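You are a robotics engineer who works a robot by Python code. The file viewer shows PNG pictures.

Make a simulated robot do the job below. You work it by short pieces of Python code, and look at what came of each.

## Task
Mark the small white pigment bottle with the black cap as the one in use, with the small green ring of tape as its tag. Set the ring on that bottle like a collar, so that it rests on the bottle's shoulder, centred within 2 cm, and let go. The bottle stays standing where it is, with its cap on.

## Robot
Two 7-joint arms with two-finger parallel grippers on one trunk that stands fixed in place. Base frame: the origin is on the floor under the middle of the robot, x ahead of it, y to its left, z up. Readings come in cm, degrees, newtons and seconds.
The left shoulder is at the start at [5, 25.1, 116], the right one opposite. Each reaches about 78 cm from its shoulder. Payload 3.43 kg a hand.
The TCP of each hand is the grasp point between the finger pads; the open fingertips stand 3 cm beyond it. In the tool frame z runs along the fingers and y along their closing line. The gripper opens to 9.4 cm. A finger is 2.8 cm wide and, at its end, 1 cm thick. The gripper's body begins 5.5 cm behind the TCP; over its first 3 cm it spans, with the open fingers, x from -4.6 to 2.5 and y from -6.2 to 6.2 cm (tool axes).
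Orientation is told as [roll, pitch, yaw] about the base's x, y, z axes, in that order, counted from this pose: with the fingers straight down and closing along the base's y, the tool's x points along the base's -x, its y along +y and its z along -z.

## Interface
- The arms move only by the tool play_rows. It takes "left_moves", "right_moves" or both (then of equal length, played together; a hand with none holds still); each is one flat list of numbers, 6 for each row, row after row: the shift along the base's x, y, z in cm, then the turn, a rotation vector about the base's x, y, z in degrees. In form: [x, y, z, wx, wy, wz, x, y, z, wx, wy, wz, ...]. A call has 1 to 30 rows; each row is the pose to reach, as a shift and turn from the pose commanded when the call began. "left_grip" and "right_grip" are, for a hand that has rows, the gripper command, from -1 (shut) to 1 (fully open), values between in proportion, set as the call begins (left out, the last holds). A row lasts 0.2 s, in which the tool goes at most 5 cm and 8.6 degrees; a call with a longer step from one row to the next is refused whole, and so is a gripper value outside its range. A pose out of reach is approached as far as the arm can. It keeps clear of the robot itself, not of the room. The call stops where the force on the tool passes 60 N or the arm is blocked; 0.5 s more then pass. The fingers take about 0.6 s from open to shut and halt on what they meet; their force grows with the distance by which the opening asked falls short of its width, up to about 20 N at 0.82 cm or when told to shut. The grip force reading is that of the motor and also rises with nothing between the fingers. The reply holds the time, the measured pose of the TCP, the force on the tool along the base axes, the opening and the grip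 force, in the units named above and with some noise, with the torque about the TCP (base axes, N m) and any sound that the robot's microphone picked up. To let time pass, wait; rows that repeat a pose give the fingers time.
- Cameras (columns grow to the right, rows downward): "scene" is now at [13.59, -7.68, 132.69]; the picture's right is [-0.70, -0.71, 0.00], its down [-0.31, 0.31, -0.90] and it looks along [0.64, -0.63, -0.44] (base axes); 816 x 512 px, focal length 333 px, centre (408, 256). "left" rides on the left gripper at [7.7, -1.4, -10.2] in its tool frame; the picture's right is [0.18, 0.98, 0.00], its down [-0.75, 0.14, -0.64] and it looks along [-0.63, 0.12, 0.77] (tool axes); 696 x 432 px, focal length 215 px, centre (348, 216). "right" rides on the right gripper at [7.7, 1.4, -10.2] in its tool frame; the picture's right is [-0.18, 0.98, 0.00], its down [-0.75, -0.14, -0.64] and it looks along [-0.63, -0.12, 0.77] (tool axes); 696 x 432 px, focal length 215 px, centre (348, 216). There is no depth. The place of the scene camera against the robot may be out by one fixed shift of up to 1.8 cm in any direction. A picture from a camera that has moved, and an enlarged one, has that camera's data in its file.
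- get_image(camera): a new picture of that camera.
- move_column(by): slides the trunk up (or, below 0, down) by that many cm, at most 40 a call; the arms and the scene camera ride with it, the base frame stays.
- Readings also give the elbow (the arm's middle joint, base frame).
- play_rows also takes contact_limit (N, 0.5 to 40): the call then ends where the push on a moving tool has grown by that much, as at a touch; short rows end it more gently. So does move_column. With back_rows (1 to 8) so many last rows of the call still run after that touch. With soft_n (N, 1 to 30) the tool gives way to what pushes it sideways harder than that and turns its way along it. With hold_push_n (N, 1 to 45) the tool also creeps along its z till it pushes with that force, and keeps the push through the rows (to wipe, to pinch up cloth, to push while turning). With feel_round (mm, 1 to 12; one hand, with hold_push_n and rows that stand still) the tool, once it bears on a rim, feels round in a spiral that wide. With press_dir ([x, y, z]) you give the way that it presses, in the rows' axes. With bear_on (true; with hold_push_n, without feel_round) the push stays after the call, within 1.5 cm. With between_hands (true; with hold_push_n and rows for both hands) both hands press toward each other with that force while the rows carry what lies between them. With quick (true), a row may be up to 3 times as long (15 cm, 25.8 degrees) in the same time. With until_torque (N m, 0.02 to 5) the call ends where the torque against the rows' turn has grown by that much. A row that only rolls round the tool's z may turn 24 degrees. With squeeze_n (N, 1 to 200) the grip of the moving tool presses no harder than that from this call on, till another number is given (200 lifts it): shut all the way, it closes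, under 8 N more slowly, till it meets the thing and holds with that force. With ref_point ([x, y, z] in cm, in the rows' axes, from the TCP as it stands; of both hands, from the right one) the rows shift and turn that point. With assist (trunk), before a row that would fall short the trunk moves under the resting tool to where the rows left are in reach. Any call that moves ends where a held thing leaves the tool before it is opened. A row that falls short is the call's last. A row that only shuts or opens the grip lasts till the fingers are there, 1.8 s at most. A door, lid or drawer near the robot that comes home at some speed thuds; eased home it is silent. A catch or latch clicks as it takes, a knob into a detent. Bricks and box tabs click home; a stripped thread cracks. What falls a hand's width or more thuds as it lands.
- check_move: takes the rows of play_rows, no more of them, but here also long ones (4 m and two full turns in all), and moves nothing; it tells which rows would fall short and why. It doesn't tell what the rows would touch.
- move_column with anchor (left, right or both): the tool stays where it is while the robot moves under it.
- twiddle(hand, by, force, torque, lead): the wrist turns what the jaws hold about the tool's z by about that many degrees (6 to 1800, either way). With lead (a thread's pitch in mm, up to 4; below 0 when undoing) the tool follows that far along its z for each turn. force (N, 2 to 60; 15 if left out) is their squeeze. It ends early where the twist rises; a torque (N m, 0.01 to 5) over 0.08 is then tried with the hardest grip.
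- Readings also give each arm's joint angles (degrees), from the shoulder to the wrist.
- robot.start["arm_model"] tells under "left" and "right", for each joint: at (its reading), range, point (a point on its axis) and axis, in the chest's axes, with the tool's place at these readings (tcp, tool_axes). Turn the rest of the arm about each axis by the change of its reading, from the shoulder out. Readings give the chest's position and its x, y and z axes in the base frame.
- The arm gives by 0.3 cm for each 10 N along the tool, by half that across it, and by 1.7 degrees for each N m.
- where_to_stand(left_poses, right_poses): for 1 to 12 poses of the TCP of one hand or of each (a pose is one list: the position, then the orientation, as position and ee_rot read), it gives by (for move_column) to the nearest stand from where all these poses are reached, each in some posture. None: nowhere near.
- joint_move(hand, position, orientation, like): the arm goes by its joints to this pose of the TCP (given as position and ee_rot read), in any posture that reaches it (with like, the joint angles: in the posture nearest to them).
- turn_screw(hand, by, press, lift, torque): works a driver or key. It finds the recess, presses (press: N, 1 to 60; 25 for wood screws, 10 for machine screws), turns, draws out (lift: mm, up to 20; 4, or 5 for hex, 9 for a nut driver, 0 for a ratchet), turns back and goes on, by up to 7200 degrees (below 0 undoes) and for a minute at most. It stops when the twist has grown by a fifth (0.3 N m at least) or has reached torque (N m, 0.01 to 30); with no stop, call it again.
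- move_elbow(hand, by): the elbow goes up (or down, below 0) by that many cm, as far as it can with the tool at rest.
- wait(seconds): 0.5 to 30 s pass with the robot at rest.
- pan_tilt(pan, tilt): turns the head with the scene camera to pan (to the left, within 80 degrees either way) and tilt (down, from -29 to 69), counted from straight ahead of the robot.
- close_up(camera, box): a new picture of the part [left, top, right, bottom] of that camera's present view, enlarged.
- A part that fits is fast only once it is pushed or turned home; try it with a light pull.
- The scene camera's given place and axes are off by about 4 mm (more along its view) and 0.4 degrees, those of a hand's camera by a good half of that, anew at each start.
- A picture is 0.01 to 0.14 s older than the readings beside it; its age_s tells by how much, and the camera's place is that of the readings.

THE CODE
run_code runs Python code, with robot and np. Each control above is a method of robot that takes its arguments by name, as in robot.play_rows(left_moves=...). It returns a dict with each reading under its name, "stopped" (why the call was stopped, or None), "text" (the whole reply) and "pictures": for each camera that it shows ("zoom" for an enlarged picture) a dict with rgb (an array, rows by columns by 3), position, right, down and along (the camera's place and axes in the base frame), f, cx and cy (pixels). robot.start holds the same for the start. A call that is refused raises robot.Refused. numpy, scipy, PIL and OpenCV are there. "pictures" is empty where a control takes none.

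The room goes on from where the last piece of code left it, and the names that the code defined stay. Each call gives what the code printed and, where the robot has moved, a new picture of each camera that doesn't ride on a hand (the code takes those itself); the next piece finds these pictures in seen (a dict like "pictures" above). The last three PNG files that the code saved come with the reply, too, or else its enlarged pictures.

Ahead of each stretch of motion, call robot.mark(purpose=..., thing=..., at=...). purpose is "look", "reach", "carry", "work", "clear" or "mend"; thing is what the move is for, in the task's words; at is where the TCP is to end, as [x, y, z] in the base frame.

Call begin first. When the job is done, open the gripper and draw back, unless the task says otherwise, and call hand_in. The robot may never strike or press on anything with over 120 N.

Request:
begin()

```text
The code runs in /workdir/runs/start0.
time_s: 0.0
left_position: [34.12, -1.12, 121.19]
left_ee_rot: [0.0, 0.1, 0.0]
left_contact_force: [0.3, 0.5, 0.0]
left_wrist_torque: [-0.02, -0.01, 0.02]
left_width: 9.4
left_grasp_force: 0.0
left_joint angles: [119.1, 5.6, -76.8, 84.5, -61.4, 106.9, -93.2]
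left_elbow: [30.79, 26.21, 130.91]
right_position: [24.42, -32.22, 125.51]
right_ee_rot: [0.1, 0.0, -0.1]
right_contact_force: [0.3, 0.0, 0.8]
right_wrist_torque: [0.0, 0.02, 0.0]
right_width: 9.4
right_grasp_force: 0.0
right_joint angles: [11.0, 125.0, 33.0, 114.3, -36.9, 108.2, -139.1]
right_elbow: [3.19, -48.72, 134.08]
trunk travel left (down, up): [-37.5, 5.7]
chest position: [-0.03, -0.03, 115.87]
chest axes: [[1.0, 0.0, 0.0], [0.0, 1.0, 0.0], [0.0, 0.0, 1.0]]
head pan, tilt: [-44.7, 26.1]
at 0 s; pictures: scene
```

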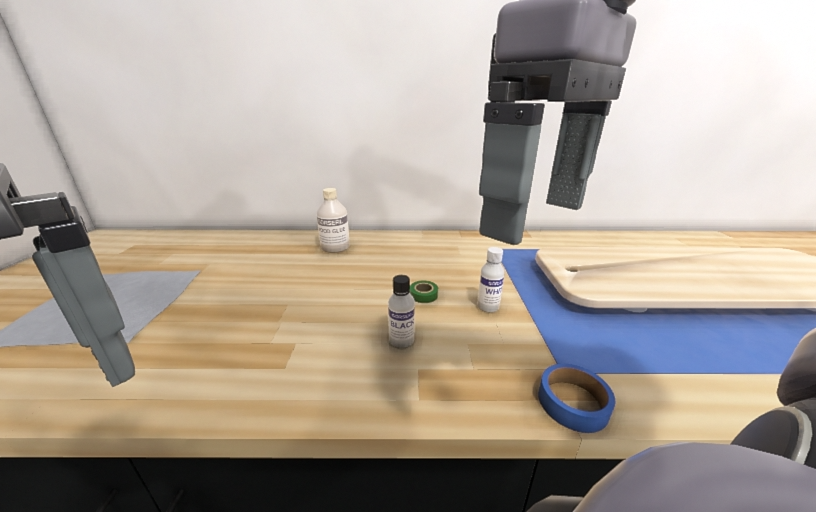

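```python
from PIL import Image
print(robot.start.keys())
S=robot.start['pictures']['scene']
print({k:v for k,v in S.items() if k!='rgb'})
z=robot.close_up(camera='scene',box=[370,250,520,360])
Z=z['pictures']['zoom']; print({k:v for k,v in Z.items() if k!='rgb'}, Z['rgb'].shape)
Image.fromarray(Z['rgb']).save('z0.png')
r=robot.get_image(camera='right'); R0=r['pictures']['right']; Image.fromarray(R0['rgb']).save('r0.png'); print({k:v for k,v in R0.items() if k!='rgb'})
l=robot.get_image(camera='left'); L0=l['pictures']['left']; Image.fromarray(L0['rgb']).save('l0.png'); print({k:v for k,v in L0.items() if k!='rgb'})
print(robot.start['arm_model'])
```

```text
dict_keys(['stopped', 'text', 'time_s', 'left_position', 'left_ee_rot', 'left_contact_force', 'left_wrist_torque', 'left_width', 'left_grasp_force', 'left_joint angles', 'left_elbow', 'right_position', 'right_ee_rot', 'right_contact_force', 'right_wrist_torque', 'right_width', 'right_grasp_force', 'right_joint angles', 'right_elbow', 'trunk travel left (down, up)', 'chest position', 'chest axes', 'head pan, tilt', 'pictures', 'arm_model'])
{'position': array([ 13.59,  -7.68, 132.69]), 'right': array([-0.7034, -0.7108,  0.    ]), 'down': array([-0.313 ,  0.3098, -0.8978]), 'along': array([ 0.6381, -0.6315, -0.4404]), 'f': 332.9, 'cx': 408.0, 'cy': 256.0, 'age_s': 0.123}
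{'position': array([ 13.59,  -7.68, 132.69]), 'right': array([-0.7034, -0.7108,  0.    ]), 'down': array([-0.313 ,  0.3098, -0.8978]), 'along': array([ 0.6381, -0.6315, -0.4404]), 'f': 1549.6, 'cx': 235.8, 'cy': 27.9, 'age_s': 0.123} (512, 816, 3)
{'position': array([ 16.61, -30.68, 135.53]), 'right': array([0.184 , 0.9829, 0.0014]), 'down': array([ 0.7539, -0.1421,  0.6414]), 'along': array([ 0.6306, -0.117 , -0.7673]), 'f': 215.2, 'cx': 348.0, 'cy': 216.0, 'age_s': 0.11}
{'position': array([ 26.51,  -2.56, 131.48]), 'right': array([-0.1861,  0.9825, -0.002 ]), 'down': array([0.753, 0.144, 0.642]), 'along': array([ 0.6311,  0.118 , -0.7667]), 'f': 215.2, 'cx': 348.0, 'cy': 216.0, 'age_s': 0.113}
{'left': {'at': [119.11, 5.61, -76.78, 84.5, -61.39, 106.89, -93.22], 'range': [[-66.0, 170.0], [-23.0, 147.0], [-147.0, 147.0], [2.0, 144.0], [-164.0, 164.0], [-115.0, 115.0], [-172.0, 172.0]], 'point': [[5.0, 18.67, 0.0], [5.0, 25.11, 0.0], [12.76, 25.99, 4.32], [30.82, 26.08, 14.9], [33.07, 17.66, 18.5], [34.15, -1.04, 24.21], [34.15, -1.05, 18.71]], 'axis': [[0.0, -1.0, 0.0], [-0.4865, 0.0, 0.8737], [-0.8695, -0.0977, -0.4841], [0.4931, -0.2276, -0.8397], [-0.0553, 0.955, -0.2913], [0.9983, 0.0579, 0.0003], [-0.0003, 0.0008, 1.0]], 'slides': [False, False, False, False, False, False, False], 'tcp': [34.16, -1.06, 5.21], 'tool_axes': [[-1.0, -0.0017, -0.0003], [-0.0017, 1.0, -0.0008], [0.0003, -0.0008, -1.0]]}, 'right': {'at': [10.95, 125.0, 33.0, 114.28, -36.95, 108.22, -139.12], 'range': [[-66.0, 170.0], [-23.0, 147.0], [-147.0, 147.0], [2.0, 144.0], [-164.0, 164.0], [-115.0, 115.0], [-172.0, 172.0]], 'point': [[5.0, -18.67, 0.0], [5.0, -25.11, 0.0], [4.03, -32.43, 5.03], [3.23, -48.87, 17.95], [10.26, -44.37, 22.36], [24.32, -32.2, 28.48], [24.33, -32.2, 22.98]], 'axis': [[0.0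, -1.0, 0.0], [-0.9818, 0.0, -0.19], [-0.109, -0.8191, 0.5632], [-0.6652, 0.4811, 0.571], [0.7181, 0.6216, 0.3129], [-0.6545, 0.7561, 0.0001], [0.0001, 0.0002, -1.0]], 'slides': [False, False, False, False, False, False, False], 'tcp': [24.33, -32.2, 9.48], 'tool_axes': [[-1.0, 0.0, -0.0001], [0.0, 1.0, 0.0002], [0.0001, 0.0002, -1.0]]}}
at 0 s; pictures: z0.png, r0.png, l0.png
```

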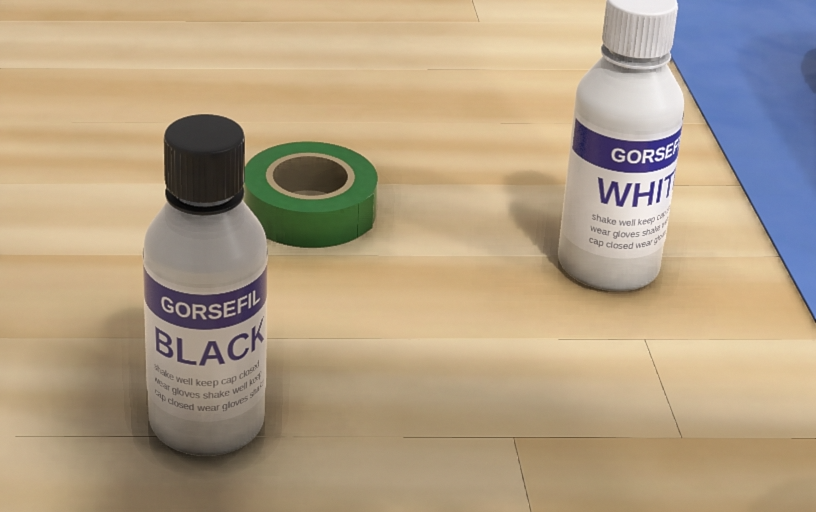

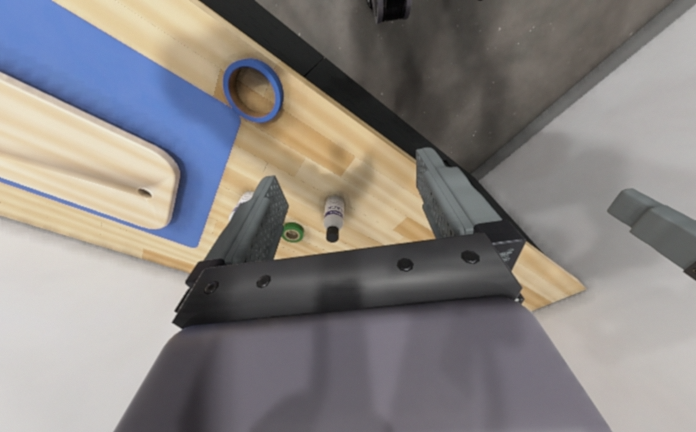

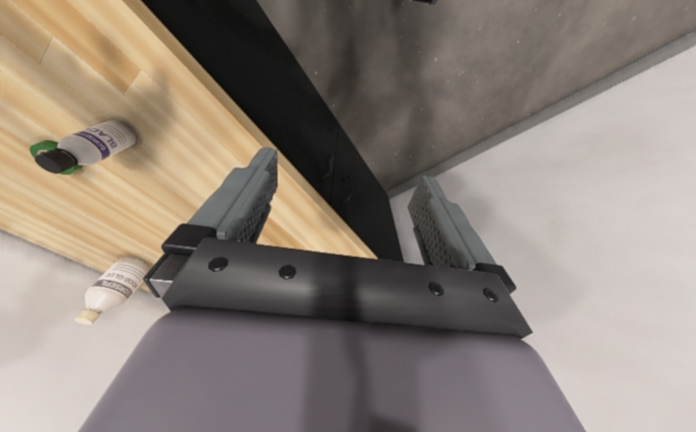

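```python
def zoom(cam,box,name):
    z=robot.close_up(camera=cam,box=box)['pictures']['zoom']
    Image.fromarray(z['rgb']).save(name); print(name,{k:v for k,v in z.items() if k!='rgb'}, z['rgb'].shape); return z
ZS=zoom('scene',[345,270,481,355],'zs.png')
ZR=zoom('right',[255,180,371,252],'zr.png')
ZL=zoom('left',[20,105,146,183],'zl.png')
```

```text
zs.png {'position': array([ 13.59,  -7.68, 132.69]), 'right': array([-0.7034, -0.7108,  0.    ]), 'down': array([-0.313 ,  0.3098, -0.8978]), 'along': array([ 0.6381, -0.6315, -0.4404]), 'f': 1997.5, 'cx': 378.0, 'cy': -83.0, 'age_s': 0.123} (512, 816, 3)
zr.png {'position': array([ 16.61, -30.68, 135.53]), 'right': array([0.184 , 0.9829, 0.0014]), 'down': array([ 0.7539, -0.1421,  0.6414]), 'along': array([ 0.6306, -0.117 , -0.7673]), 'f': 1291.5, 'cx': 558.0, 'cy': 216.0, 'age_s': 0.11} (432, 696, 3)
zl.png {'position': array([ 26.51,  -2.56, 131.48]), 'right': array([-0.1861,  0.9825, -0.002 ]), 'down': array([0.753, 0.144, 0.642]), 'along': array([ 0.6311,  0.118 , -0.7667]), 'f': 1189.0, 'cx': 1811.8, 'cy': 613.7, 'age_s': 0.113} (432, 696, 3)
at 0 s; pictures: zs.png, zr.png, zl.png
```

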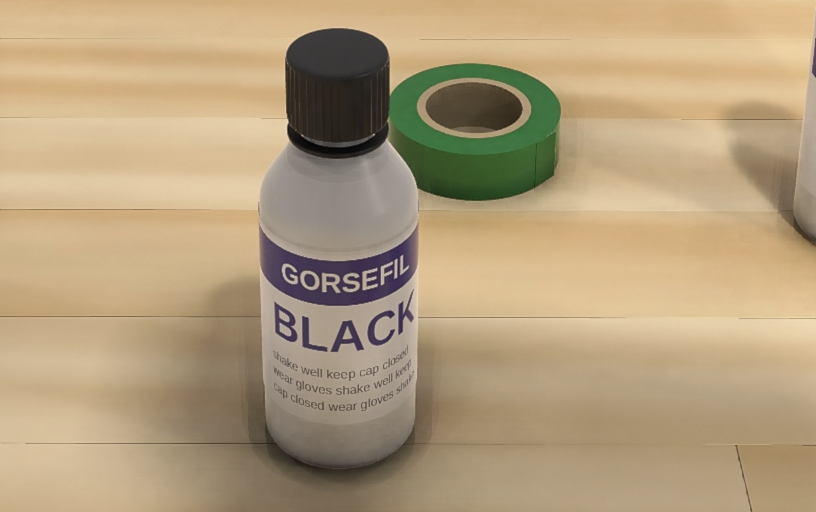

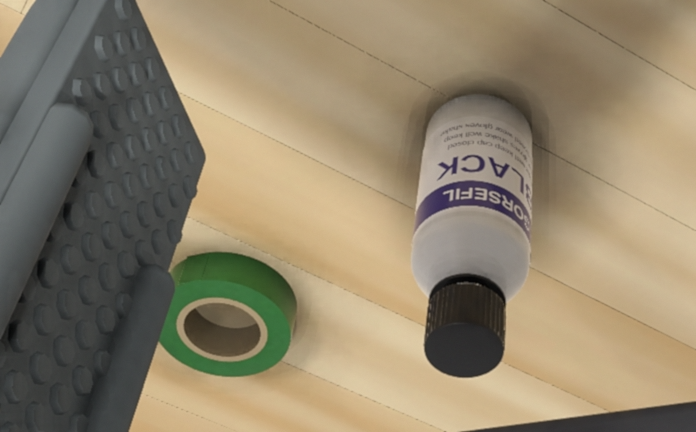

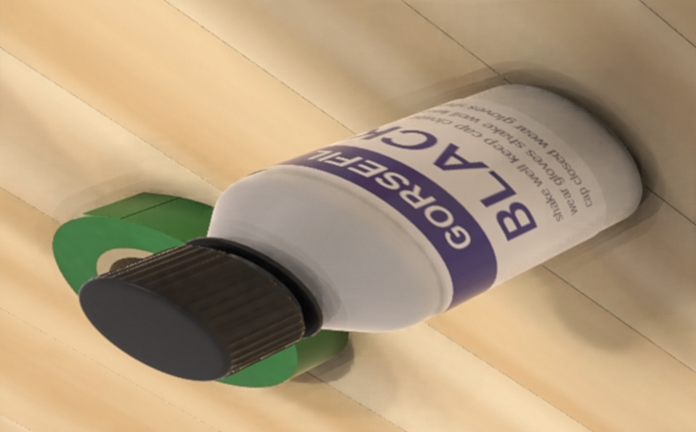

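```python
def ray(P,u,v):
    d=P['along']+P['right']*(u-P['cx'])/P['f']+P['down']*(v-P['cy'])/P['f']
    return np.array(P['position'],float), d/np.linalg.norm(d)
def tri(rs):
    A=np.zeros((3,3));b=np.zeros(3)
    for o,d in rs:
        M=np.eye(3)-np.outer(d,d);A+=M;b+=M@o
    p=np.linalg.solve(A,b)
    return p,[np.round(np.linalg.norm(np.cross(p-o,d)),2) for o,d in rs]
def proj(P,p):
    q=np.array(p)-P['position']; z=q@P['along']
    return np.array([P['cx']+P['f']*(q@P['right'])/z,P['cy']+P['f']*(q@P['down'])/z])
def onz(P,u,v,z):
    o,d=ray(P,u,v); return o+d*(z-o[2])/d[2]
cs=ray(ZS,337.5,53); cr=ray(ZR,464,350); cl=ray(ZL,155,329)
print('cap',tri([cs,cr,cl]),tri([cr,cl]),tri([cs,cr]),tri([cs,cl]))
rs=ray(ZS,474,107); rr=ray(ZR,222,329)
print('ring',tri([rs,rr]))
# seam top
print('seam top',tri([ray(ZS,536,143),ray(ZR,204,281),ray(ZL,120,218)]),tri([ray(ZR,204,281),ray(ZL,120,218)]))
print('seam bot',tri([ray(ZS,535,187),ray(ZR,209,253),ray(ZL,178,197)]),tri([ray(ZR,209,253),ray(ZL,178,197)]))
```

```text
cap (array([ 46.84416967, -39.3578709 , 105.53892891]), [np.float64(0.57), np.float64(0.35), np.float64(0.28)]) (array([ 46.90870539, -39.53396898, 105.05349801]), [np.float64(0.04), np.float64(0.04)]) (array([ 46.61154507, -39.26237306, 105.90424897]), [np.float64(0.44), np.float64(0.44)]) (array([ 46.34729311, -38.50963373, 106.27101788]), [np.float64(0.38), np.float64(0.38)])
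ring (array([ 53.5204445 , -52.32567021,  95.62292874]), [np.float64(0.4), np.float64(0.4)])
seam top (array([ 50.67542579, -52.19342277,  95.30490102]), [np.float64(0.47), np.float64(0.21), np.float64(0.32)]) (array([ 50.78973716, -52.45785166,  94.7881297 ]), [np.float64(0.05), np.float64(0.05)])
seam bot (array([ 50.78021119, -52.41172503,  93.3739035 ]), [np.float64(0.46), np.float64(0.23), np.float64(0.29)]) (array([ 50.87778225, -52.68410052,  92.85667255]), [np.float64(0.03), np.float64(0.03)])
at 0 s; pictures: none, as the robot has not moved
```

```python
capP=np.array([46.91,-39.53,105.05]); 
# scene shift
pts=[(capP,(337.5,53)),(np.array([50.79,-52.46,94.79]),(536,143)),(np.array([50.88,-52.68,92.86]),(535,187))]
for p,(u,v) in pts:
    o,d=ray(ZS,u,v); e=(p-o)-((p-o)@d)*d; print(e)
zt=94.8
print('ring c R',onz(ZR,222,329,zt))
for n,uv in dict(inL=(184,324),inR=(260,334),coreL=(176,322),coreR=(268,336),outR=(291,335),outB=(230,376),outT=(215,281)).items():
    p=onz(ZR,*uv,zt); print(n,p.round(2),np.linalg.norm(p-onz(ZR,222,329,zt)).round(2))
Zs=dict(ZS); Zs['position']=ZS['position']+np.array([-0.6,-0.0,-0.9])*0
d_ring=np.linalg.norm(onz(ZR,222,329,zt)-ZS['position']); d_cap=np.linalg.norm(capP-ZS['position'])
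zr_=(onz(ZR,222,329,zt)-ZS['position'])@ZS['along']; zc=(capP-ZS['position'])@ZS['along']
print('ring outer',(561-387)*zr_/ZS['f'],'inner',(523-425)*zr_/ZS['f'],'cap',(389-286)*zc/ZS['f'], 'body',(418-259)*(zc+2)/ZS['f'])
print('cap R', (504-425)*((capP-ZR['position'])@ZR['along'])/ZR['f'])
for z in np.arange(93,106,1.0): print(z, proj(ZR,[46.91,-39.53,z]).round(0), proj(ZL,[46.91,-39.53,z]).round(0), proj(ZS,[46.91,-39.53,z]).round(0))
```

```text
[-0.50756546  0.0984102  -0.7555962 ]
[-0.44325961  0.13138843 -0.60562957]
[-0.47737792  0.10319297 -0.57789627]
ring c R [ 53.74223932 -52.72644299  94.8       ]
inL [ 53.14 -54.27  94.8 ] 1.66
inR [ 54.35 -51.18  94.8 ] 1.67
coreL [ 52.95 -54.57  94.8 ] 2.0
coreR [ 54.54 -50.87  94.8 ] 2.02
outR [ 54.67 -49.84  94.8 ] 3.03
outB [ 56.69 -53.42  94.8 ] 3.03
outT [ 50.93 -52.01  94.8 ] 2.9
ring outer 6.163365600367879 inner 3.47132085537961 cap 2.7611437141426785 body 4.42154706232791
cap R 2.6626905040650413
93.0 [480. 138.] [559. 155.] [351. 438.]
94.0 [479. 153.] [534. 166.] [351. 411.]
95.0 [478. 168.] [507. 178.] [350. 384.]
96.0 [477. 184.] [479. 190.] [350. 356.]
97.0 [475. 200.] [449. 202.] [350. 328.]
98.0 [474. 217.] [419. 215.] [350. 300.]
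99.0 [473. 234.] [387. 229.] [350. 271.]
100.0 [472. 252.] [353. 243.] [349. 241.]
101.0 [470. 270.] [318. 258.] [349. 211.]
102.0 [469. 289.] [281. 274.] [349. 181.]
103.0 [467. 309.] [242. 291.] [349. 150.]
104.0 [466. 329.] [201. 308.] [348. 119.]
105.0 [464. 350.] [158. 326.] [348.  87.]
at 0 s; pictures: none, as the robot has not moved
```

```python
sh=np.array([-0.48,0.11,-0.65])
def corr(P):
    Q=dict(P); Q['position']=np.array(P['position'])+sh; return Q
Zc=corr(Z)
print('white base',onz(Zc,611,262,92.9),'white top',onz(corr(S),495,251,105.05))
print('black base',onz(Zc,207,425,92.9),'black top',onz(Zc,204,133,105.05))
print('ring',onz(Zc,311,176,94.8))
print('glue',onz(corr(S),335,246,92.9))
st=robot.start
p0=np.array(st['right_position'])
for yaw in [0,-20,20,40]:
    rows=[]
    for p in [[53.7,-52.7,110],[53.7,-52.7,96.3],[53.7,-52.7,111],[46.9,-39.5,111],[46.9,-39.5,104.7]]:
        rows+=list(np.array(p)-p0)+[0,0,yaw]
    c=robot.check_move(right_moves=[float(x) for x in rows]); print(yaw,c['text'])
```

```text
white base [ 41.68215797 -58.99291138  92.9       ] white top [ 42.1268172  -59.53213894 105.05      ]
black base [ 46.44112886 -39.02935904  92.9       ] black top [ 47.10003719 -39.65383665 105.05      ]
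ring [ 53.73603722 -52.60754087  94.8       ]
glue [ 89.01237666 -53.47968414  92.9       ]
0 right hand would fall short: row 1, 2, 3, 4 (row 1: joint 1, 7 at its end (1 is at the shoulder); short by 8.1 cm and 0.0 degrees; another posture of the arm reaches the last pose; with assist the robot looks for a place from which the rows are in reach)
-20 right hand would fall short: row 2 (row 2: joint 1, 7 at its end (1 is at the shoulder); short by 2.3 cm and 0.0 degrees; another posture of the arm reaches the last pose; with assist the robot looks for a place from which the rows are in reach)
20 right hand would fall short: row 1, 2, 3, 4, 5 (row 1: joint 1, 6, 7 at its end (1 is at the shoulder); short by 14.7 cm and 8.0 degrees; another posture of the arm reaches the last pose; with assist the robot looks for a place from which the rows are in reach)
40 right hand would fall short: row 1, 2, 3, 4, 5 (row 1: joint 6, 7 at its end (1 is at the shoulder); short by 19.9 cm and 21.0 degrees; another posture of the arm reaches the last pose; with assist the robot looks for a place from which the rows are in reach)
at 0 s; pictures: scene
```

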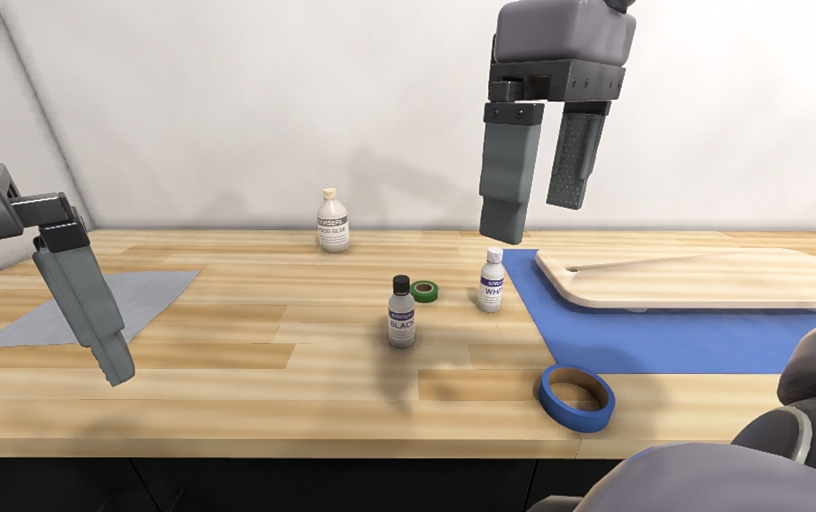

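```python
for yaw in [-25,-30,-35,-45,-60]:
    rows=[]
    for p in [[53.7,-52.7,110],[53.7,-52.7,96.3],[53.7,-52.7,111],[46.9,-39.5,111],[46.9,-39.5,104.7]]:
        rows+=list(np.array(p)-p0)+[0,0,yaw]
    c=robot.check_move(right_moves=[float(x) for x in rows]); print(yaw,c['text'])
print(c.keys())
```

```text
-25 every row is in reach
-30 every row is in reach
-35 every row is in reach
-45 every row is in reach
-60 every row is in reach
dict_keys(['stopped', 'text', 'every row is in reach', 'pictures'])
at 0 s; pictures: scene
```

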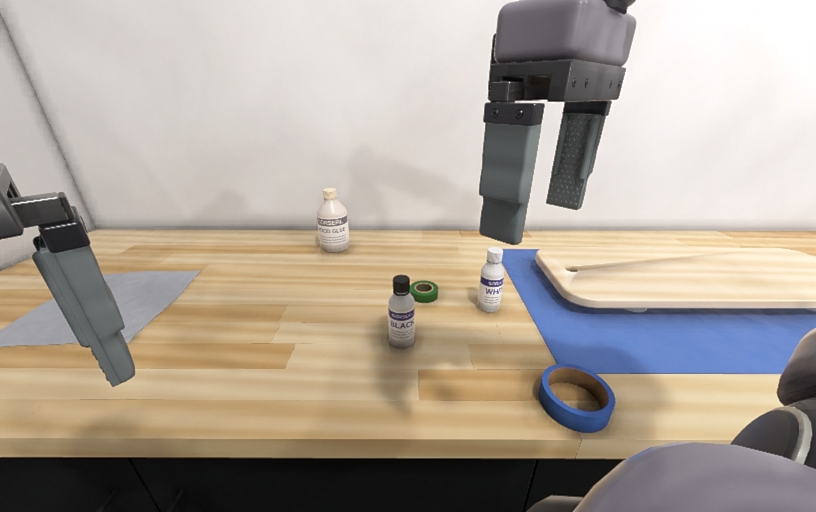

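```python
from scipy.spatial.transform import Rotation as Rot
def bez(cp,n,ease=True):
    cp=np.array(cp,float); 
    def B(t):
        q=cp.copy()
        while len(q)>1: q=q[:-1]*(1-t)+q[1:]*t
        return q[0]
    ts=np.linspace(0,1,400); P=np.array([B(t) for t in ts]); s=np.r_[0,np.cumsum(np.linalg.norm(np.diff(P,axis=0),axis=1))]
    u=np.arange(1,n+1)/n
    if ease: u=0.35*u+0.65*(3*u**2-2*u**3)
    return np.array([[np.interp(x*s[-1],s,P[:,k]) for k in range(3)] for x in u]),u
cmd=np.array([24.4,-32.2,125.5])
goal=np.array([53.7,-52.7,105.0])
P,u=bez([cmd,[40,-43,123],[53.7,-52.7,120],goal],14)
rows=[]
for p,t in zip(P,u): rows+=list(p-cmd)+[0,0,-30*min(1,t/0.8)]
rows=[float(x) for x in rows]
print(np.round(P,1), np.linalg.norm(np.diff(P,axis=0),axis=1).max())
c=robot.check_move(right_moves=rows); print(c['text'])
if c.get('every row is in reach') is not None or 'every row' in c['text']:
    robot.mark(purpose='reach',thing='small green ring of tape',at=[53.7,-52.7,96.3])
    r=robot.play_rows(right_moves=rows,right_grip=1); print(r['text'])
    cmd=goal.copy()
    R1=robot.get_image(camera='right')['pictures']['right']; Image.fromarray(R1['rgb']).save('r1.png'); print({k:v for k,v in R1.items() if k!='rgb'})
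```

```text
[[ 25.7 -33.1 125.3]
 [ 27.6 -34.4 125. ]
 [ 30.  -36.1 124.5]
 [ 32.8 -38.1 124. ]
 [ 36.  -40.2 123.3]
 [ 39.3 -42.5 122.3]
 [ 42.6 -44.9 121.1]
 [ 45.8 -47.1 119.4]
 [ 48.7 -49.2 117.3]
 [ 51.  -50.8 114.6]
 [ 52.6 -51.9 111.7]
 [ 53.4 -52.5 108.9]
 [ 53.6 -52.7 106.6]
 [ 53.7 -52.7 105. ]] 4.2682003395471
every row is in reach
time_s: 3.3
left_position: [34.12, -1.11, 121.19]
left_ee_rot: [-0.1, 0.1, 0.0]
left_contact_force: [-0.4, -1.4, -0.4]
left_wrist_torque: [0.01, 0.01, 0.04]
left_width: 9.4
left_grasp_force: 0.1
left_joint angles: [119.1, 5.6, -76.8, 84.5, -61.4, 106.9, -93.2]
left_elbow: [30.79, 26.21, 130.91]
right_position: [53.61, -52.53, 105.02]
right_ee_rot: [-0.1, -0.1, -29.8]
right_contact_force: [-0.3, 0.5, -0.2]
right_wrist_torque: [0.0, 0.01, 0.0]
right_width: 9.4
right_grasp_force: 0.1
right_joint angles: [-60.9, 139.0, 30.3, 40.6, -46.2, 83.7, -164.6]
right_elbow: [25.91, -43.8, 125.67]
right joints allow a turn about the tool's z of: [340.0, -10.0]
trunk travel left (down, up): [-37.5, 5.7]
chest position: [-0.03, -0.02, 115.87]
chest axes: [[1.0, 0.0, 0.0], [0.0, 1.0, -0.0001], [0.0, 0.0001, 1.0]]
head pan, tilt: [-44.7, 26.1]
{'position': array([ 47.59, -47.37, 115.1 ]), 'right': array([0.6489, 0.761 , 0.0019]), 'down': array([ 0.5813, -0.4973,  0.6441]), 'along': array([ 0.491 , -0.4167, -0.765 ]), 'f': 215.2, 'cx': 348.0, 'cy': 216.0, 'age_s': 0.106}
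at 3 s; pictures: scene, r1.png
```

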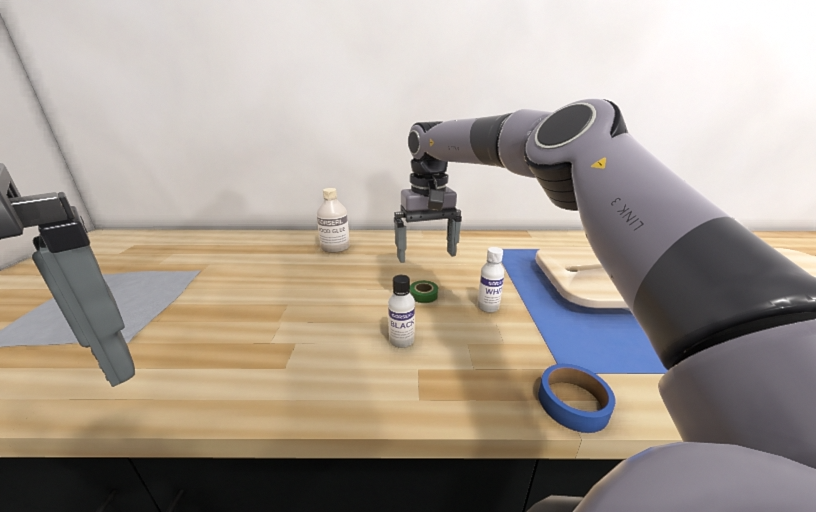

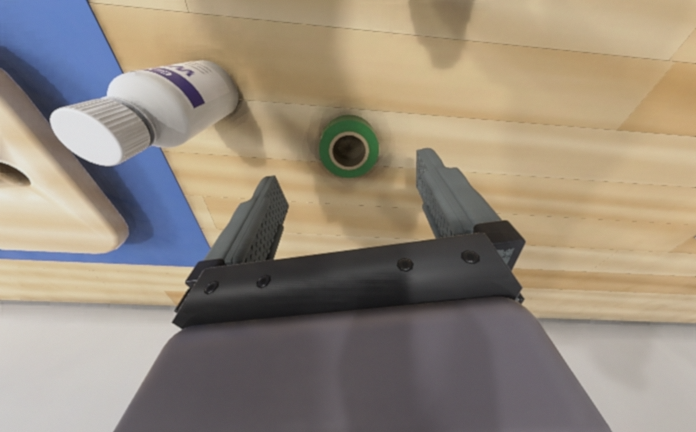

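```python
ZR1=zoom('right',[290,110,406,182],'zr1.png')
ZS1=zoom('scene',[370,225,506,310],'zs1.png')
```

```text
zr1.png {'position': array([ 47.59, -47.37, 115.1 ]), 'right': array([0.6489, 0.761 , 0.0019]), 'down': array([ 0.5813, -0.4973,  0.6441]), 'along': array([ 0.491 , -0.4167, -0.765 ]), 'f': 1291.5, 'cx': 348.0, 'cy': 636.0, 'age_s': 0.106} (432, 696, 3)
zs1.png {'position': array([ 13.59,  -7.67, 132.69]), 'right': array([-7.034e-01, -7.108e-01,  1.000e-04]), 'down': array([-0.313 ,  0.3097, -0.8978]), 'along': array([ 0.6381, -0.6316, -0.4403]), 'f': 1997.5, 'cx': 228.0, 'cy': 187.0, 'age_s': 0.119} (512, 816, 3)
at 3 s; pictures: zr1.png, zs1.png
```

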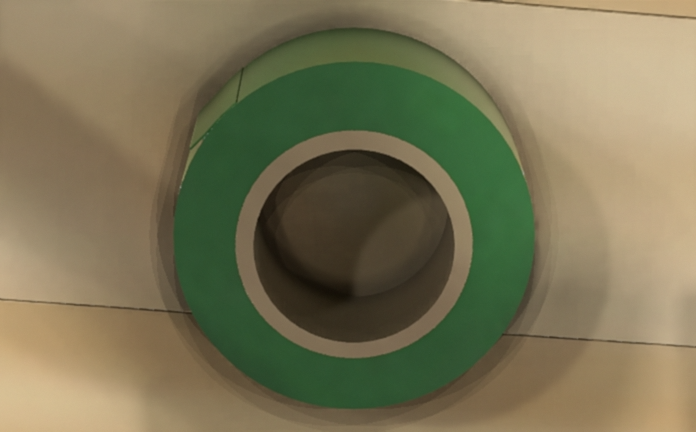

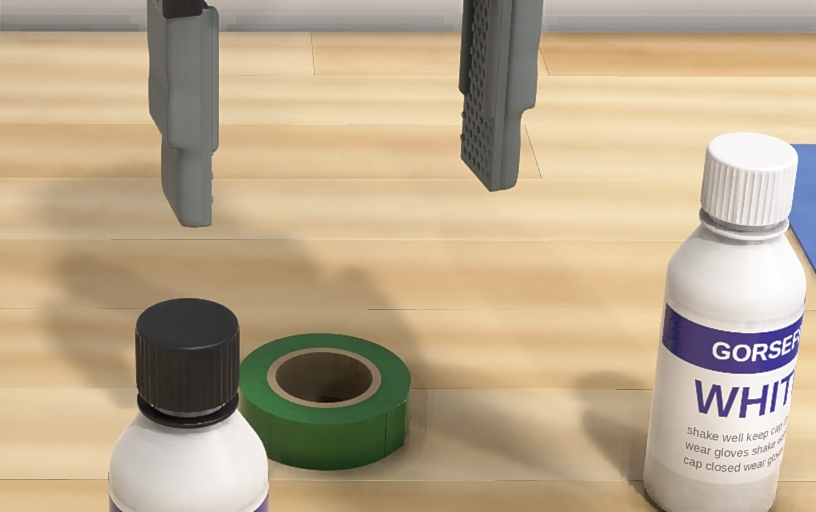

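```python
def circ(pts):
    pts=np.array(pts)[:,:2]; A=np.c_[2*pts,np.ones(len(pts))]; s=np.linalg.lstsq(A,(pts**2).sum(1),rcond=None)[0]
    return s[:2].round(2), round(float(np.sqrt(s[2]+s[0]**2+s[1]**2)),2)
inner=[(254,247),(454,247),(354,150),(354,342)]
outer=[(174,243),(535,243),(354,62),(354,408)]
for zt in [94.4,94.8,95.2]:
    print(zt,circ([onz(ZR1,*q,zt) for q in inner]),circ([onz(ZR1,*q,zt) for q in outer]), onz(ZR,222,329,zt))
print(tri([ray(ZR1,354,249),rr]))
print('seam top',tri([ray(ZR1,237,103),ray(ZR,204,281),ray(ZL,120,218)]))
print('seam bot',tri([ray(ZR1,243,68),ray(ZR,209,253),ray(ZL,178,197)]))
# fingertips in scene
tcp=np.array(r['right_position']); ydir=np.array([np.sin(np.radians(29.8)),np.cos(np.radians(29.8)),0]); xdir=np.array([ydir[1],-ydir[0],0])
for s in (1,-1):
    for a in (-0.9,0.9):
        print(s,a,proj(corr(ZS1),tcp+s*4.7*ydir+a*xdir+[0,0,-3]).round(0),proj(R1,tcp+s*4.7*ydir+a*xdir+[0,0,-3]).round(0))
```

```text
94.4 (array([ 54.52, -53.1 ]), 1.67) (array([ 54.53, -53.09]), 3.01) [ 54.10690654 -52.94295606  94.4       ]
94.8 (array([ 54.39, -52.99]), 1.64) (array([ 54.39, -52.98]), 2.95) [ 53.74223932 -52.72644299  94.8       ]
95.2 (array([ 54.26, -52.88]), 1.61) (array([ 54.26, -52.87]), 2.89) [ 53.37757211 -52.50992992  95.2       ]
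(array([ 54.71193262, -53.27812734,  93.74356656]), [np.float64(0.02), np.float64(0.02)])
seam top (array([ 51.29704841, -52.92725019,  94.29459024]), [np.float64(0.23), np.float64(0.16), np.float64(0.28)])
seam bot (array([ 51.29676358, -53.01670377,  92.45602625]), [np.float64(0.24), np.float64(0.1), np.float64(0.25)])
1 -0.9 [203. 225.] [416. 159.]
1 0.9 [189. 202.] [415. 183.]
-1 -0.9 [471. 193.] [279. 182.]
-1 0.9 [452. 171.] [288. 203.]
at 3 s; pictures: none, as the robot has not moved
```

```python
ZR1b=zoom('right',[40,80,176,178],'zr1b.png')
ZR1c=zoom('right',[255,135,455,259],'zr1c.png')
ZL1=zoom('left',[0,90,150,183],'zl1.png')
```

```text
zr1b.png {'position': array([ 47.59, -47.37, 115.1 ]), 'right': array([0.6489, 0.761 , 0.0019]), 'down': array([ 0.5813, -0.4973,  0.6441]), 'along': array([ 0.491 , -0.4167, -0.765 ]), 'f': 948.8, 'cx': 1406.0, 'cy': 599.5, 'age_s': 0.106} (432, 696, 3)
zr1c.png {'position': array([ 47.59, -47.37, 115.1 ]), 'right': array([0.6489, 0.761 , 0.0019]), 'down': array([ 0.5813, -0.4973,  0.6441]), 'along': array([ 0.491 , -0.4167, -0.765 ]), 'f': 749.1, 'cx': 323.6, 'cy': 282.1, 'age_s': 0.106} (432, 696, 3)
zl1.png {'position': array([ 26.51,  -2.55, 131.48]), 'right': array([-0.1863,  0.9825, -0.0022]), 'down': array([0.753 , 0.1441, 0.642 ]), 'along': array([ 0.6311,  0.118 , -0.7667]), 'f': 998.7, 'cx': 1614.7, 'cy': 584.9, 'age_s': 0.109} (432, 696, 3)
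at 3 s; pictures: zr1b.png, zr1c.png, zl1.png
```

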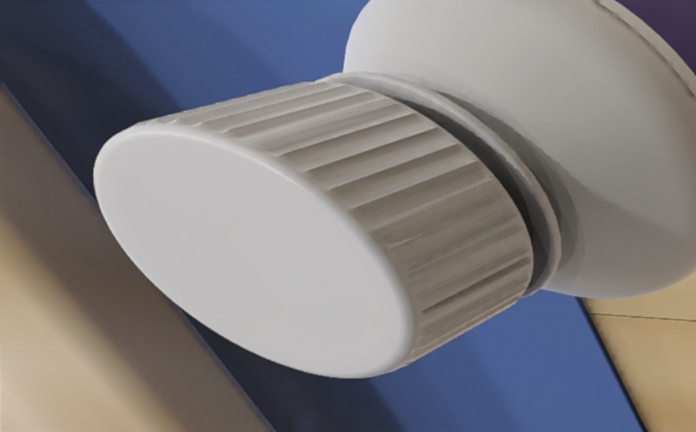

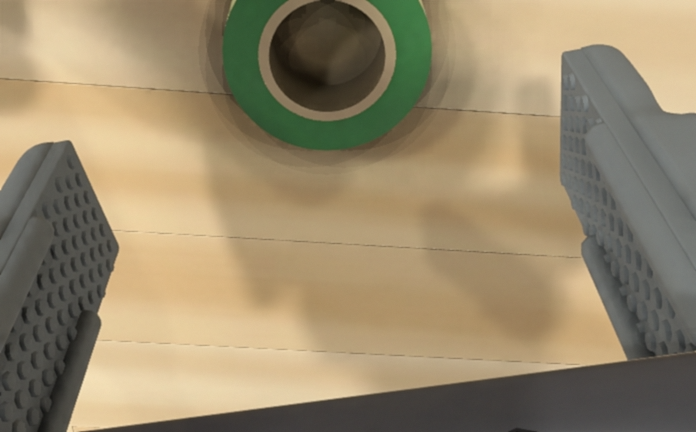

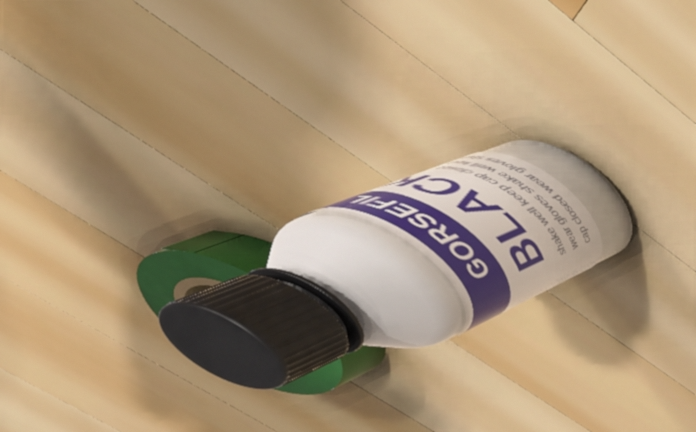

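```python
from scipy.optimize import least_squares
def adj(P,cam,x,extra=None):
    i={'s':0,'r':6,'l':12}[cam]; t=x[i:i+3]; w=x[i+3:i+6]
    M=np.c_[P['right'],P['down'],P['along']]; U,_,Vt=np.linalg.svd(M); M=U@Vt
    pos=P['position']+M@t; M2=M@Rot.from_rotvec(np.radians(w)).as_matrix()
    if extra is not None:
        pos=pos+extra[:3]; M2=Rot.from_rotvec(np.radians(extra[3:])).as_matrix()@M2
    Q=dict(P); Q.update(position=pos,right=M2[:,0],down=M2[:,1],along=M2[:,2]); return Q
def toolR(rpy): return Rot.from_euler('xyz',rpy,degrees=True).as_matrix()@np.diag([-1,1,-1.])
T1=(np.array(r['right_position']),toolR(r['right_ee_rot']))
names=['ring','st','sb','cap','wcap']
obs=[('ring',ZS,'s',None,(474,106.5),1.5),('ring',ZR,'r',0,(222,329),1.5),('ring',ZR1,'r',1,(354,249),1.5),
('st',ZS,'s',None,(536,143),2),('st',ZR,'r',0,(204,281),2),('st',ZL,'l',None,(120,218),2),('st',ZR1,'r',1,(237,103),2),
('sb',ZS,'s',None,(535,187),2),('sb',ZR,'r',0,(209,253),2),('sb',ZL,'l',None,(178,197),2),('sb',ZR1,'r',1,(243,68),2),
('cap',ZS,'s',None,(337.5,52),2),('cap',ZR,'r',0,(464,350),2),('cap',ZL,'l',None,(155,329),3)]
# circle edge points
wc=[(94,175),(110,140),(160,124),(250,148),(330,200),(395,270),(414,325),(395,368),(345,378),(270,356),(190,312),(120,240)]
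edges=[('wcap',ZR1b,'r',1,wc,'rc',4),('wcap',ZS1,'s',None,[(707,150),(797,155),(752,132),(751,171)],'rc',2),
('cap',ZS,'s',None,[(286,54),(389,54),(337,28),(337,79)],'rc',2),('cap',ZR,'r',0,[(425,347),(504,352),(464,377),(465,322)],'rc',2),
('ring',ZR1,'r',1,outer,'ro',1.5),('ring',ZR1,'r',1,inner,'ri',1.5),
('ring',ZS,'s',None,[(561,108),(474,63),(474,154)],'ro',1.5),('ring',ZS,'s',None,[(425,107),(523,107),(474,82),(474,133)],'ri',1.5),
('ring',ZR,'r',0,[(291,335),(230,376),(215,281)],'ro',2),('ring',ZR,'r',0,[(184,324),(260,334)],'ri',2)]
fing=[(ZR1c,'r',1,(1,-1),(70,141),3),(ZR1c,'r',1,(-1,-1),(118,243),5),(ZR1c,'r',1,(1,1),(562,52),3),(ZR1c,'r',1,(-1,1),(561,183),5),
(ZS1,'s',None,(1,1),(211,225),3),(ZS1,'s',None,(1,-1),(492,191),3),(ZS1,'s',None,(-1,-1),(461,156),3)]
def unpack(x):
    pts={n:x[30+3*i:33+3*i] for i,n in enumerate(names)}
    return pts,dict(rc=x[45],ro=x[46],ri=x[47]),x[48:51]
def cam_(P,c,k,x): return adj(P,c,x,None if k is None else x[18+6*k:24+6*k])
def res(x):
    pts,rad,ft=unpack(x); o=[]
    o+=list(x[0:3]/1.0)+list(x[3:6]/0.3)+list(x[6:9]/0.17)+list(x[9:12]/0.17)+list(x[12:15]/0.17)+list(x[15:18]/0.17)
    for k in (0,1): o+=list(x[18+6*k:21+6*k]/0.04)+list(x[21+6*k:24+6*k]/0.06)
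    for n,P,c,k,uv,s in obs: o+=list((proj(cam_(P,c,k,x),pts[n])-uv)/s)
    for n,P,c,k,uvs,rn,s in edges:
        Q=cam_(P,c,k,x); sc=Q['f']/((pts[n]-Q['position'])@Q['along'])*0.7
        for uv in uvs: o.append((np.linalg.norm(onz(Q,*uv,pts[n][2])-pts[n])-rad[rn])*sc/s)
    for P,c,k,(a,b),uv,s in fing:
        p=T1[0]+T1[1]@np.array([a*ft[0],b*ft[1],ft[2]]); o+=list((proj(cam_(P,c,k,x),p)-uv)/s)
    o+=[(ft[0]-1.3)/0.3,(ft[1]-4.7)/0.1,(ft[2]-3)/0.15,(pts['st'][2]-pts['ring'][2])/0.03,(pts['cap'][2]-pts['wcap'][2])/0.1]
    o+=list((pts['st'][:2]-pts['sb'][:2])/0.03)
    return np.array(o)
x0=np.r_[np.zeros(30),[54.4,-53,94.2],[51.3,-52.9,94.2],[51.3,-52.9,92.3],capP,[42,-59.4,105],1.35,3.03,1.66,1.3,4.7,3]
sol=least_squares(res,x0); x=sol.x; sd=np.sqrt(np.diag(np.linalg.inv(sol.jac.T@sol.jac)))
np.set_printoptions(suppress=True,precision=2,linewidth=160)
print(2*sol.cost,len(sol.fun)-len(x)); print(x[:18]); print(unpack(x)); print(sd[30:]); print(sol.fun)
```

```text
23.58603988187838 72
[-0.06  0.98  1.1  -0.02  0.07  0.09  0.03  0.11 -0.   -0.04 -0.03  0.02  0.05  0.08  0.12 -0.17  0.27 -0.11]
({'ring': array([ 54.78, -53.28,  93.95]), 'st': array([ 51.69, -53.11,  93.94]), 'sb': array([ 51.69, -53.12,  92.14]), 'cap': array([ 47.42, -39.64, 104.75]), 'wcap': array([ 42.53, -59.35, 104.87])}, {'rc': np.float64(1.37384163717668), 'ro': np.float64(3.0818837279087927), 'ri': np.float64(1.7191722649852126)}, array([1.37, 4.77, 2.99]))
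[0.06 0.06 0.16 0.06 0.06 0.16 0.06 0.06 0.17 0.09 0.08 0.14 0.09 0.12 0.13 0.02 0.03 0.02 0.04 0.04 0.11]
[-0.06  0.98  1.1  -0.08  0.23  0.28  0.2   0.62 -0.01 -0.26 -0.17  0.14  0.27  0.45  0.69 -1.01  1.58 -0.67  0.1   0.01  0.26 -0.05 -0.18 -0.11  0.02  0.
 -0.16  0.06  0.08  0.03  0.08  0.22  0.22  0.36  0.11  0.77  0.28 -0.48 -1.28 -0.56  0.21  0.52 -0.07 -0.24  0.06 -0.62  0.32 -0.23  0.36  0.35 -0.01 -0.14
 -0.12  0.39  0.41  0.36 -0.52 -0.79  0.08 -0.11  0.15  0.19 -0.18 -0.06 -0.26  0.04  0.19 -0.4   0.25  0.03  0.28 -0.3   1.29  0.97 -0.2  -0.   -0.45 -0.25
 -0.14 -0.37 -0.65  0.02  0.04  0.37 -0.25  0.07 -0.05 -0.2  -0.33  0.29  0.04 -0.   -0.17  0.37  0.24 -0.03  0.18  0.07 -0.06 -0.58 -0.06 -0.21 -0.22 -0.29
  0.21  1.09  0.08  0.42 -0.17 -0.76  0.06  0.2  -0.69 -0.05 -0.27  0.2   0.24  0.73 -0.06 -0.06 -1.22  0.23  0.29]
at 3 s; pictures: none, as the robot has not moved
```

```python
cur=np.array(r['right_position'])
goal=np.array([54.78,-53.28,95.5])
P,u=bez([cur,[54.78,-53.28,102],[54.78,-53.28,100],goal],7)
rows=[]
for p,t in zip(P,u): rows+=list(p-cur)+[0,0,-3*min(1,t/0.7)]
rows=[float(v) for v in rows]
c=robot.check_move(right_moves=rows); print(c['text'])
if c['text'].startswith('every row'):
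    robot.mark(purpose='reach',thing='small green ring of tape',at=[54.8,-53.3,95.5])
    r=robot.play_rows(right_moves=rows,right_grip=0.75); print(r['text'])
    R2=robot.get_image(camera='right')['pictures']['right']; Image.fromarray(R2['rgb']).save('r2.png')
    ZS2=zoom('scene',[370,245,506,330],'zs2.png')
```

```text
right hand would fall short: row 4, 5, 6, 7 (row 4: joint 1, 2, 7 at its end (1 is at the shoulder); short by 0.7 cm and 0.0 degrees; another posture of the arm reaches the last pose; with assist the robot looks for a place from which the rows are in reach)
at 3 s; pictures: scene
```

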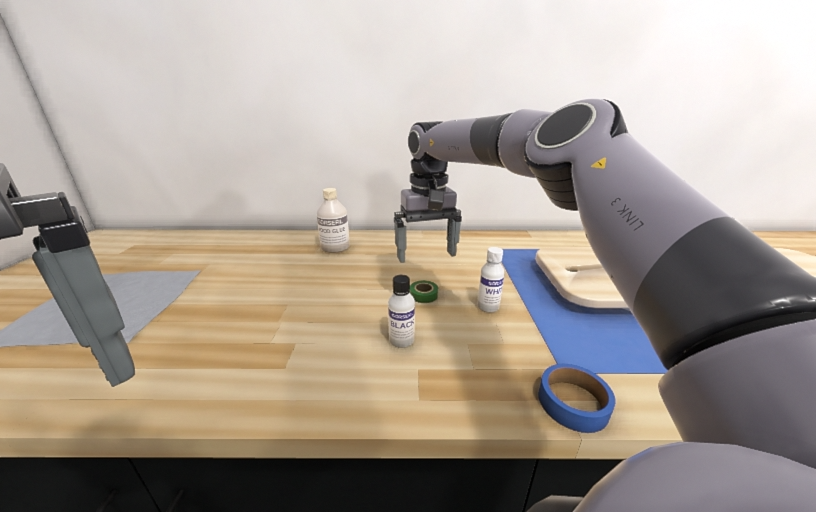

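```python
for dy in [-6,-10,-15,-20,-30]:
    rows=[]
    for p,t in zip(P,u): rows+=list(p-cur)+[0,0,dy*min(1,t/0.7)]
    rows+=list(np.array([54.78,-53.28,110])-cur)+[0,0,dy]+list(np.array([47.4,-39.6,110])-cur)+[0,0,dy]+list(np.array([47.4,-39.6,104])-cur)+[0,0,dy]
    print(dy,robot.check_move(right_moves=[float(v) for v in rows])['text'])
```

```text
-6 right hand would fall short: row 4, 5, 6, 7 (row 4: joint 1, 2 at its end (1 is at the shoulder); short by 0.7 cm and 1.0 degrees; another posture of the arm reaches the last pose; with assist the robot looks for a place from which the rows are in reach)
-10 right hand would fall short: row 4, 5, 6, 7 (row 4: joint 1, 2 at its end (1 is at the shoulder); short by 0.7 cm and 1.0 degrees; another posture of the arm reaches the last pose; with assist the robot looks for a place from which the rows are in reach)
-15 right hand would fall short: row 4, 5, 6, 7 (row 4: joint 1, 2 at its end (1 is at the shoulder); short by 0.7 cm and 2.0 degrees; another posture of the arm reaches the last pose; with assist the robot looks for a place from which the rows are in reach)
-20 right hand would fall short: row 4, 5, 6, 7 (row 4: joint 1, 2 at its end (1 is at the shoulder); short by 0.7 cm and 2.0 degrees; another posture of the arm reaches the last pose; with assist the robot looks for a place from which the rows are in reach)
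-30 right hand would fall short: row 4, 5, 6, 7 (row 4: joint 1, 2 at its end (1 is at the shoulder); short by 0.7 cm and 3.0 degrees; another posture of the arm reaches the last pose; with assist the robot looks for a place from which the rows are in reach)
at 3 s; pictures: scene
```

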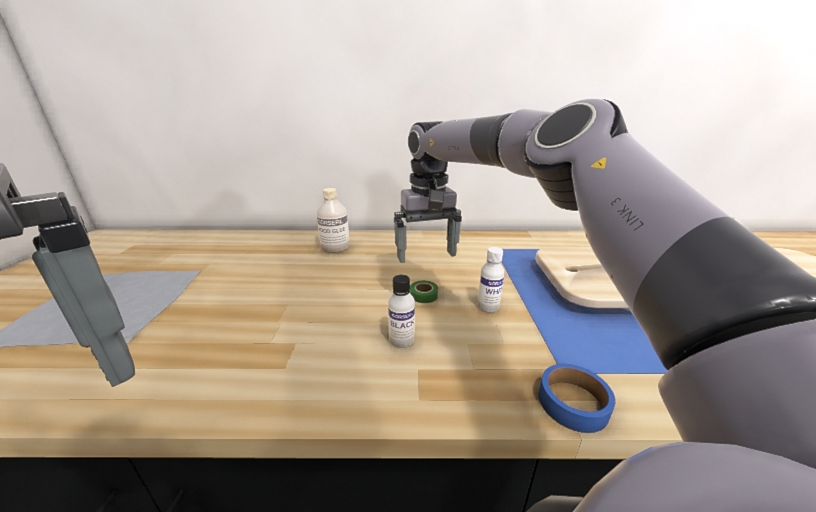

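```python
for dz in (7,8):
  for dy in (0,-3):
    rows=[]
    for p in ([54.78,-53.28,95.5],[54.78,-53.28,110],[47.4,-39.6,110],[47.4,-39.6,103.5],[47.4,-39.6,114]):
        rows+=list(np.array(p)+[0,0,dz]-cur)+[0,0,dy]
    print(dz,dy,robot.check_move(right_moves=[float(v) for v in rows])['text'])
print('table edge',onz(adj(S,'s',x),408,437,92.1),onz(adj(S,'s',x),700,437,92.1))
```

```text
7 0 right hand would fall short: row 2 (row 2: joint 1, 2, 7 at its end (1 is at the shoulder); short by 7.2 cm and 0.0 degrees; another posture of the arm reaches the last pose; with assist the robot looks for a place from which the rows are in reach)
7 -3 right hand would fall short: row 2 (row 2: joint 1, 2, 7 at its end (1 is at the shoulder); short by 7.1 cm and 0.0 degrees; another posture of the arm reaches the last pose; with assist the robot looks for a place from which the rows are in reach)
8 0 right hand would fall short: row 2 (row 2: joint 1, 2, 7 at its end (1 is at the shoulder); short by 8.4 cm and 0.0 degrees; another posture of the arm reaches the last pose; with assist the robot looks for a place from which the rows are in reach)
8 -3 right hand would fall short: row 2 (row 2: joint 1, 2, 7 at its end (1 is at the shoulder); short by 8.0 cm and 0.0 degrees; another posture of the arm reaches the last pose; with assist the robot looks for a place from which the rows are in reach)
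table edge [ 33.77 -27.59  92.1 ] [  7.67 -53.84  92.1 ]
at 3 s; pictures: scene
```

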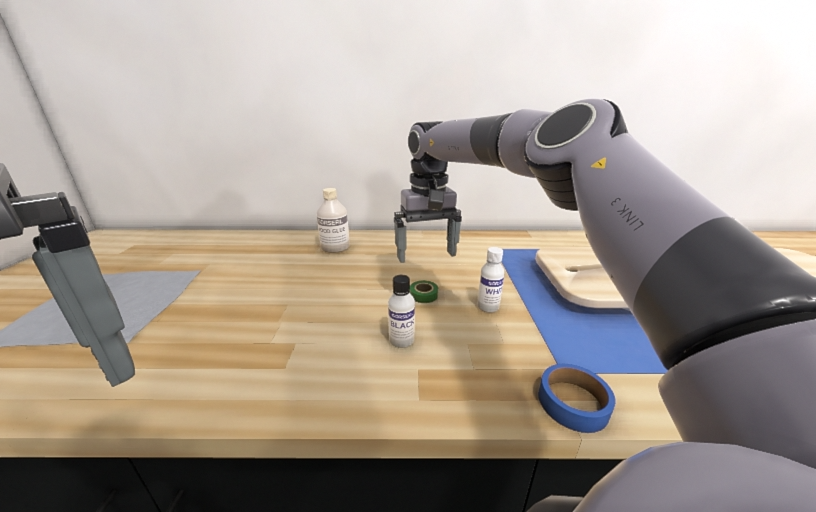

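```python
g=np.array([54.78,-53.28,95.5]); above=np.array([47.42,-39.64,109.0])
Pc,uc=bez([g,g+[0,0,6],[52,-49.5,111],[49.5,-44,110],above],12)
print(np.c_[Pc,np.linalg.norm(Pc[:,:2]-above[:2],axis=1)])
for dz in (4,5,6,7):
  for dy in (0,-5):
    rows=[]
    for p in [g]+list(Pc)+[[47.4,-39.6,103.5],[47.4,-39.6,114]]:
        rows+=list(np.array(p)+[0,0,dz]-cur)+[0,0,dy]
    print(dz,dy,robot.check_move(right_moves=[float(v) for v in rows])['text'])
```

```text
[[ 54.75 -53.24  96.51  15.45]
 [ 54.63 -53.06  98.04  15.24]
 [ 54.35 -52.66  99.96  14.75]
 [ 53.9  -51.96 102.11  13.92]
 [ 53.26 -50.93 104.32  12.71]
 [ 52.43 -49.53 106.39  11.08]
 [ 51.44 -47.75 108.06   9.06]
 [ 50.38 -45.73 109.1    6.77]
 [ 49.36 -43.7  109.49   4.5 ]
 [ 48.5  -41.92 109.43   2.52]
 [ 47.84 -40.53 109.2    0.99]
 [ 47.42 -39.64 109.     0.  ]]
4 0 right hand would fall short: row 1 (row 1: joint 1, 2, 7 at its end (1 is at the shoulder); short by 0.6 cm and 0.0 degrees; another posture of the arm reaches the last pose; with assist the robot looks for a place from which the rows are in reach)
4 -5 right hand would fall short: row 1 (row 1: joint 1, 2 at its end (1 is at the shoulder); short by 0.5 cm and 0.0 degrees; another posture of the arm reaches the last pose; with assist the robot looks for a place from which the rows are in reach)
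5 0 every row is in reach
5 -5 every row is in reach
6 0 every row is in reach
6 -5 every row is in reach
7 0 every row is in reach
7 -5 every row is in reach
at 3 s; pictures: scene
```

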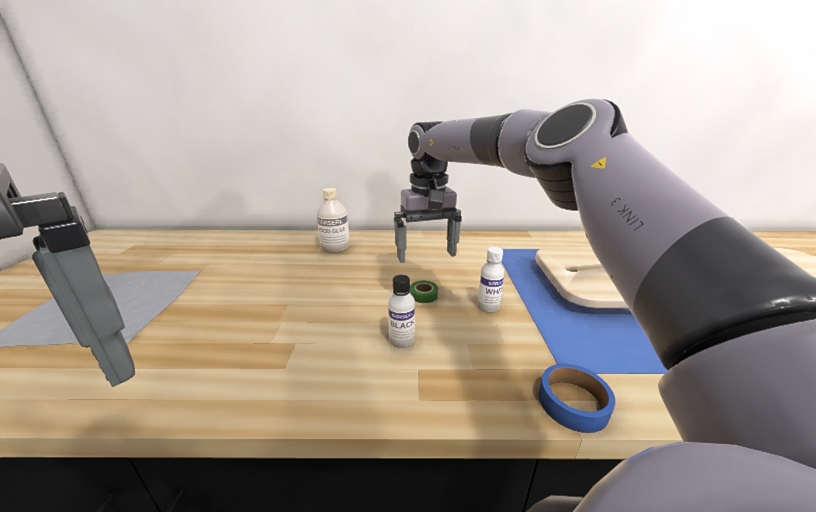

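```python
robot.mark(purpose='reach',thing='small green ring of tape',at=[54.8,-53.3,95.5])
r=robot.move_column(by=-7); print(r['right_position'],r['right_ee_rot'],r['stopped'],r['chest position'])
cur=np.array(r['right_position'])
P,u=bez([cur,[54.78,-53.28,97.3],g],4)
rows=[]
for p,t in zip(P,u): rows+=list(p-cur)+[0,0,-2*t]
rows=[float(v) for v in rows]
c=robot.check_move(right_moves=rows); print(c['text'])
if c['text'].startswith('every row') and abs(cur[2]-98)<0.6:
    r=robot.play_rows(right_moves=rows,right_grip=0.75); print(r['text'])
R2=robot.get_image(camera='right')['pictures']['right']; Image.fromarray(R2['rgb']).save('r2.png')
ZS2=zoom('scene',[370,215,506,300],'zs2.png')
ZR2=zoom('right',[255,105,455,229],'zr2.png')
```

```text
[53.51, -52.57, 98.15] [-0.1, -0.3, -30.0] None [-0.03, -0.03, 109.04]
every row is in reach
time_s: 5.9
left_position: [34.09, -1.06, 114.17]
left_ee_rot: [0.0, 0.1, 0.0]
left_contact_force: [0.2, 1.3, -0.9]
left_wrist_torque: [0.03, -0.01, 0.01]
left_width: 9.4
left_grasp_force: 0.0
left_joint angles: [119.3, 5.5, -76.7, 84.3, -61.3, 107.0, -93.3]
left_elbow: [30.78, 25.91, 123.8]
right_position: [54.77, -53.38, 95.34]
right_ee_rot: [0.0, 0.0, -32.1]
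right_contact_force: [0.1, 0.2, -0.5]
right_wrist_torque: [0.01, -0.01, -0.02]
right_width: 8.16
right_grasp_force: 0.1
right_joint angles: [-66.9, 146.7, 10.6, 30.2, -22.7, 81.4, -171.5]
right_elbow: [28.66, -41.32, 116.96]
right joints allow a turn about the tool's z of: [340.0, 0.0]
trunk travel left (down, up): [-30.5, 12.7]
chest position: [0.07, -0.02, 108.86]
chest axes: [[1.0, 0.0, 0.0], [0.0, 1.0, 0.0], [0.0, 0.0, 1.0]]
head pan, tilt: [-44.7, 26.1]
zs2.png {'position': array([ 13.6 ,  -7.68, 125.57]), 'right': array([-0.7 , -0.71,  0.  ]), 'down': array([-0.31,  0.31, -0.9 ]), 'along': array([ 0.64, -0.63, -0.44]), 'f': 1997.5, 'cx': 228.0, 'cy': 247.0, 'age_s': 0.11} (512, 816, 3)
zr2.png {'position': array([ 49.1 , -47.96, 105.41]), 'right': array([ 0.68,  0.73, -0.  ]), 'down': array([ 0.56, -0.52,  0.64]), 'along': array([ 0.47, -0.44, -0.77]), 'f': 749.1, 'cx': 323.6, 'cy': 386.5, 'age_s': 0.097} (432, 696, 3)
at 6 s; pictures: scene, r2.png, zs2.png, zr2.png
```

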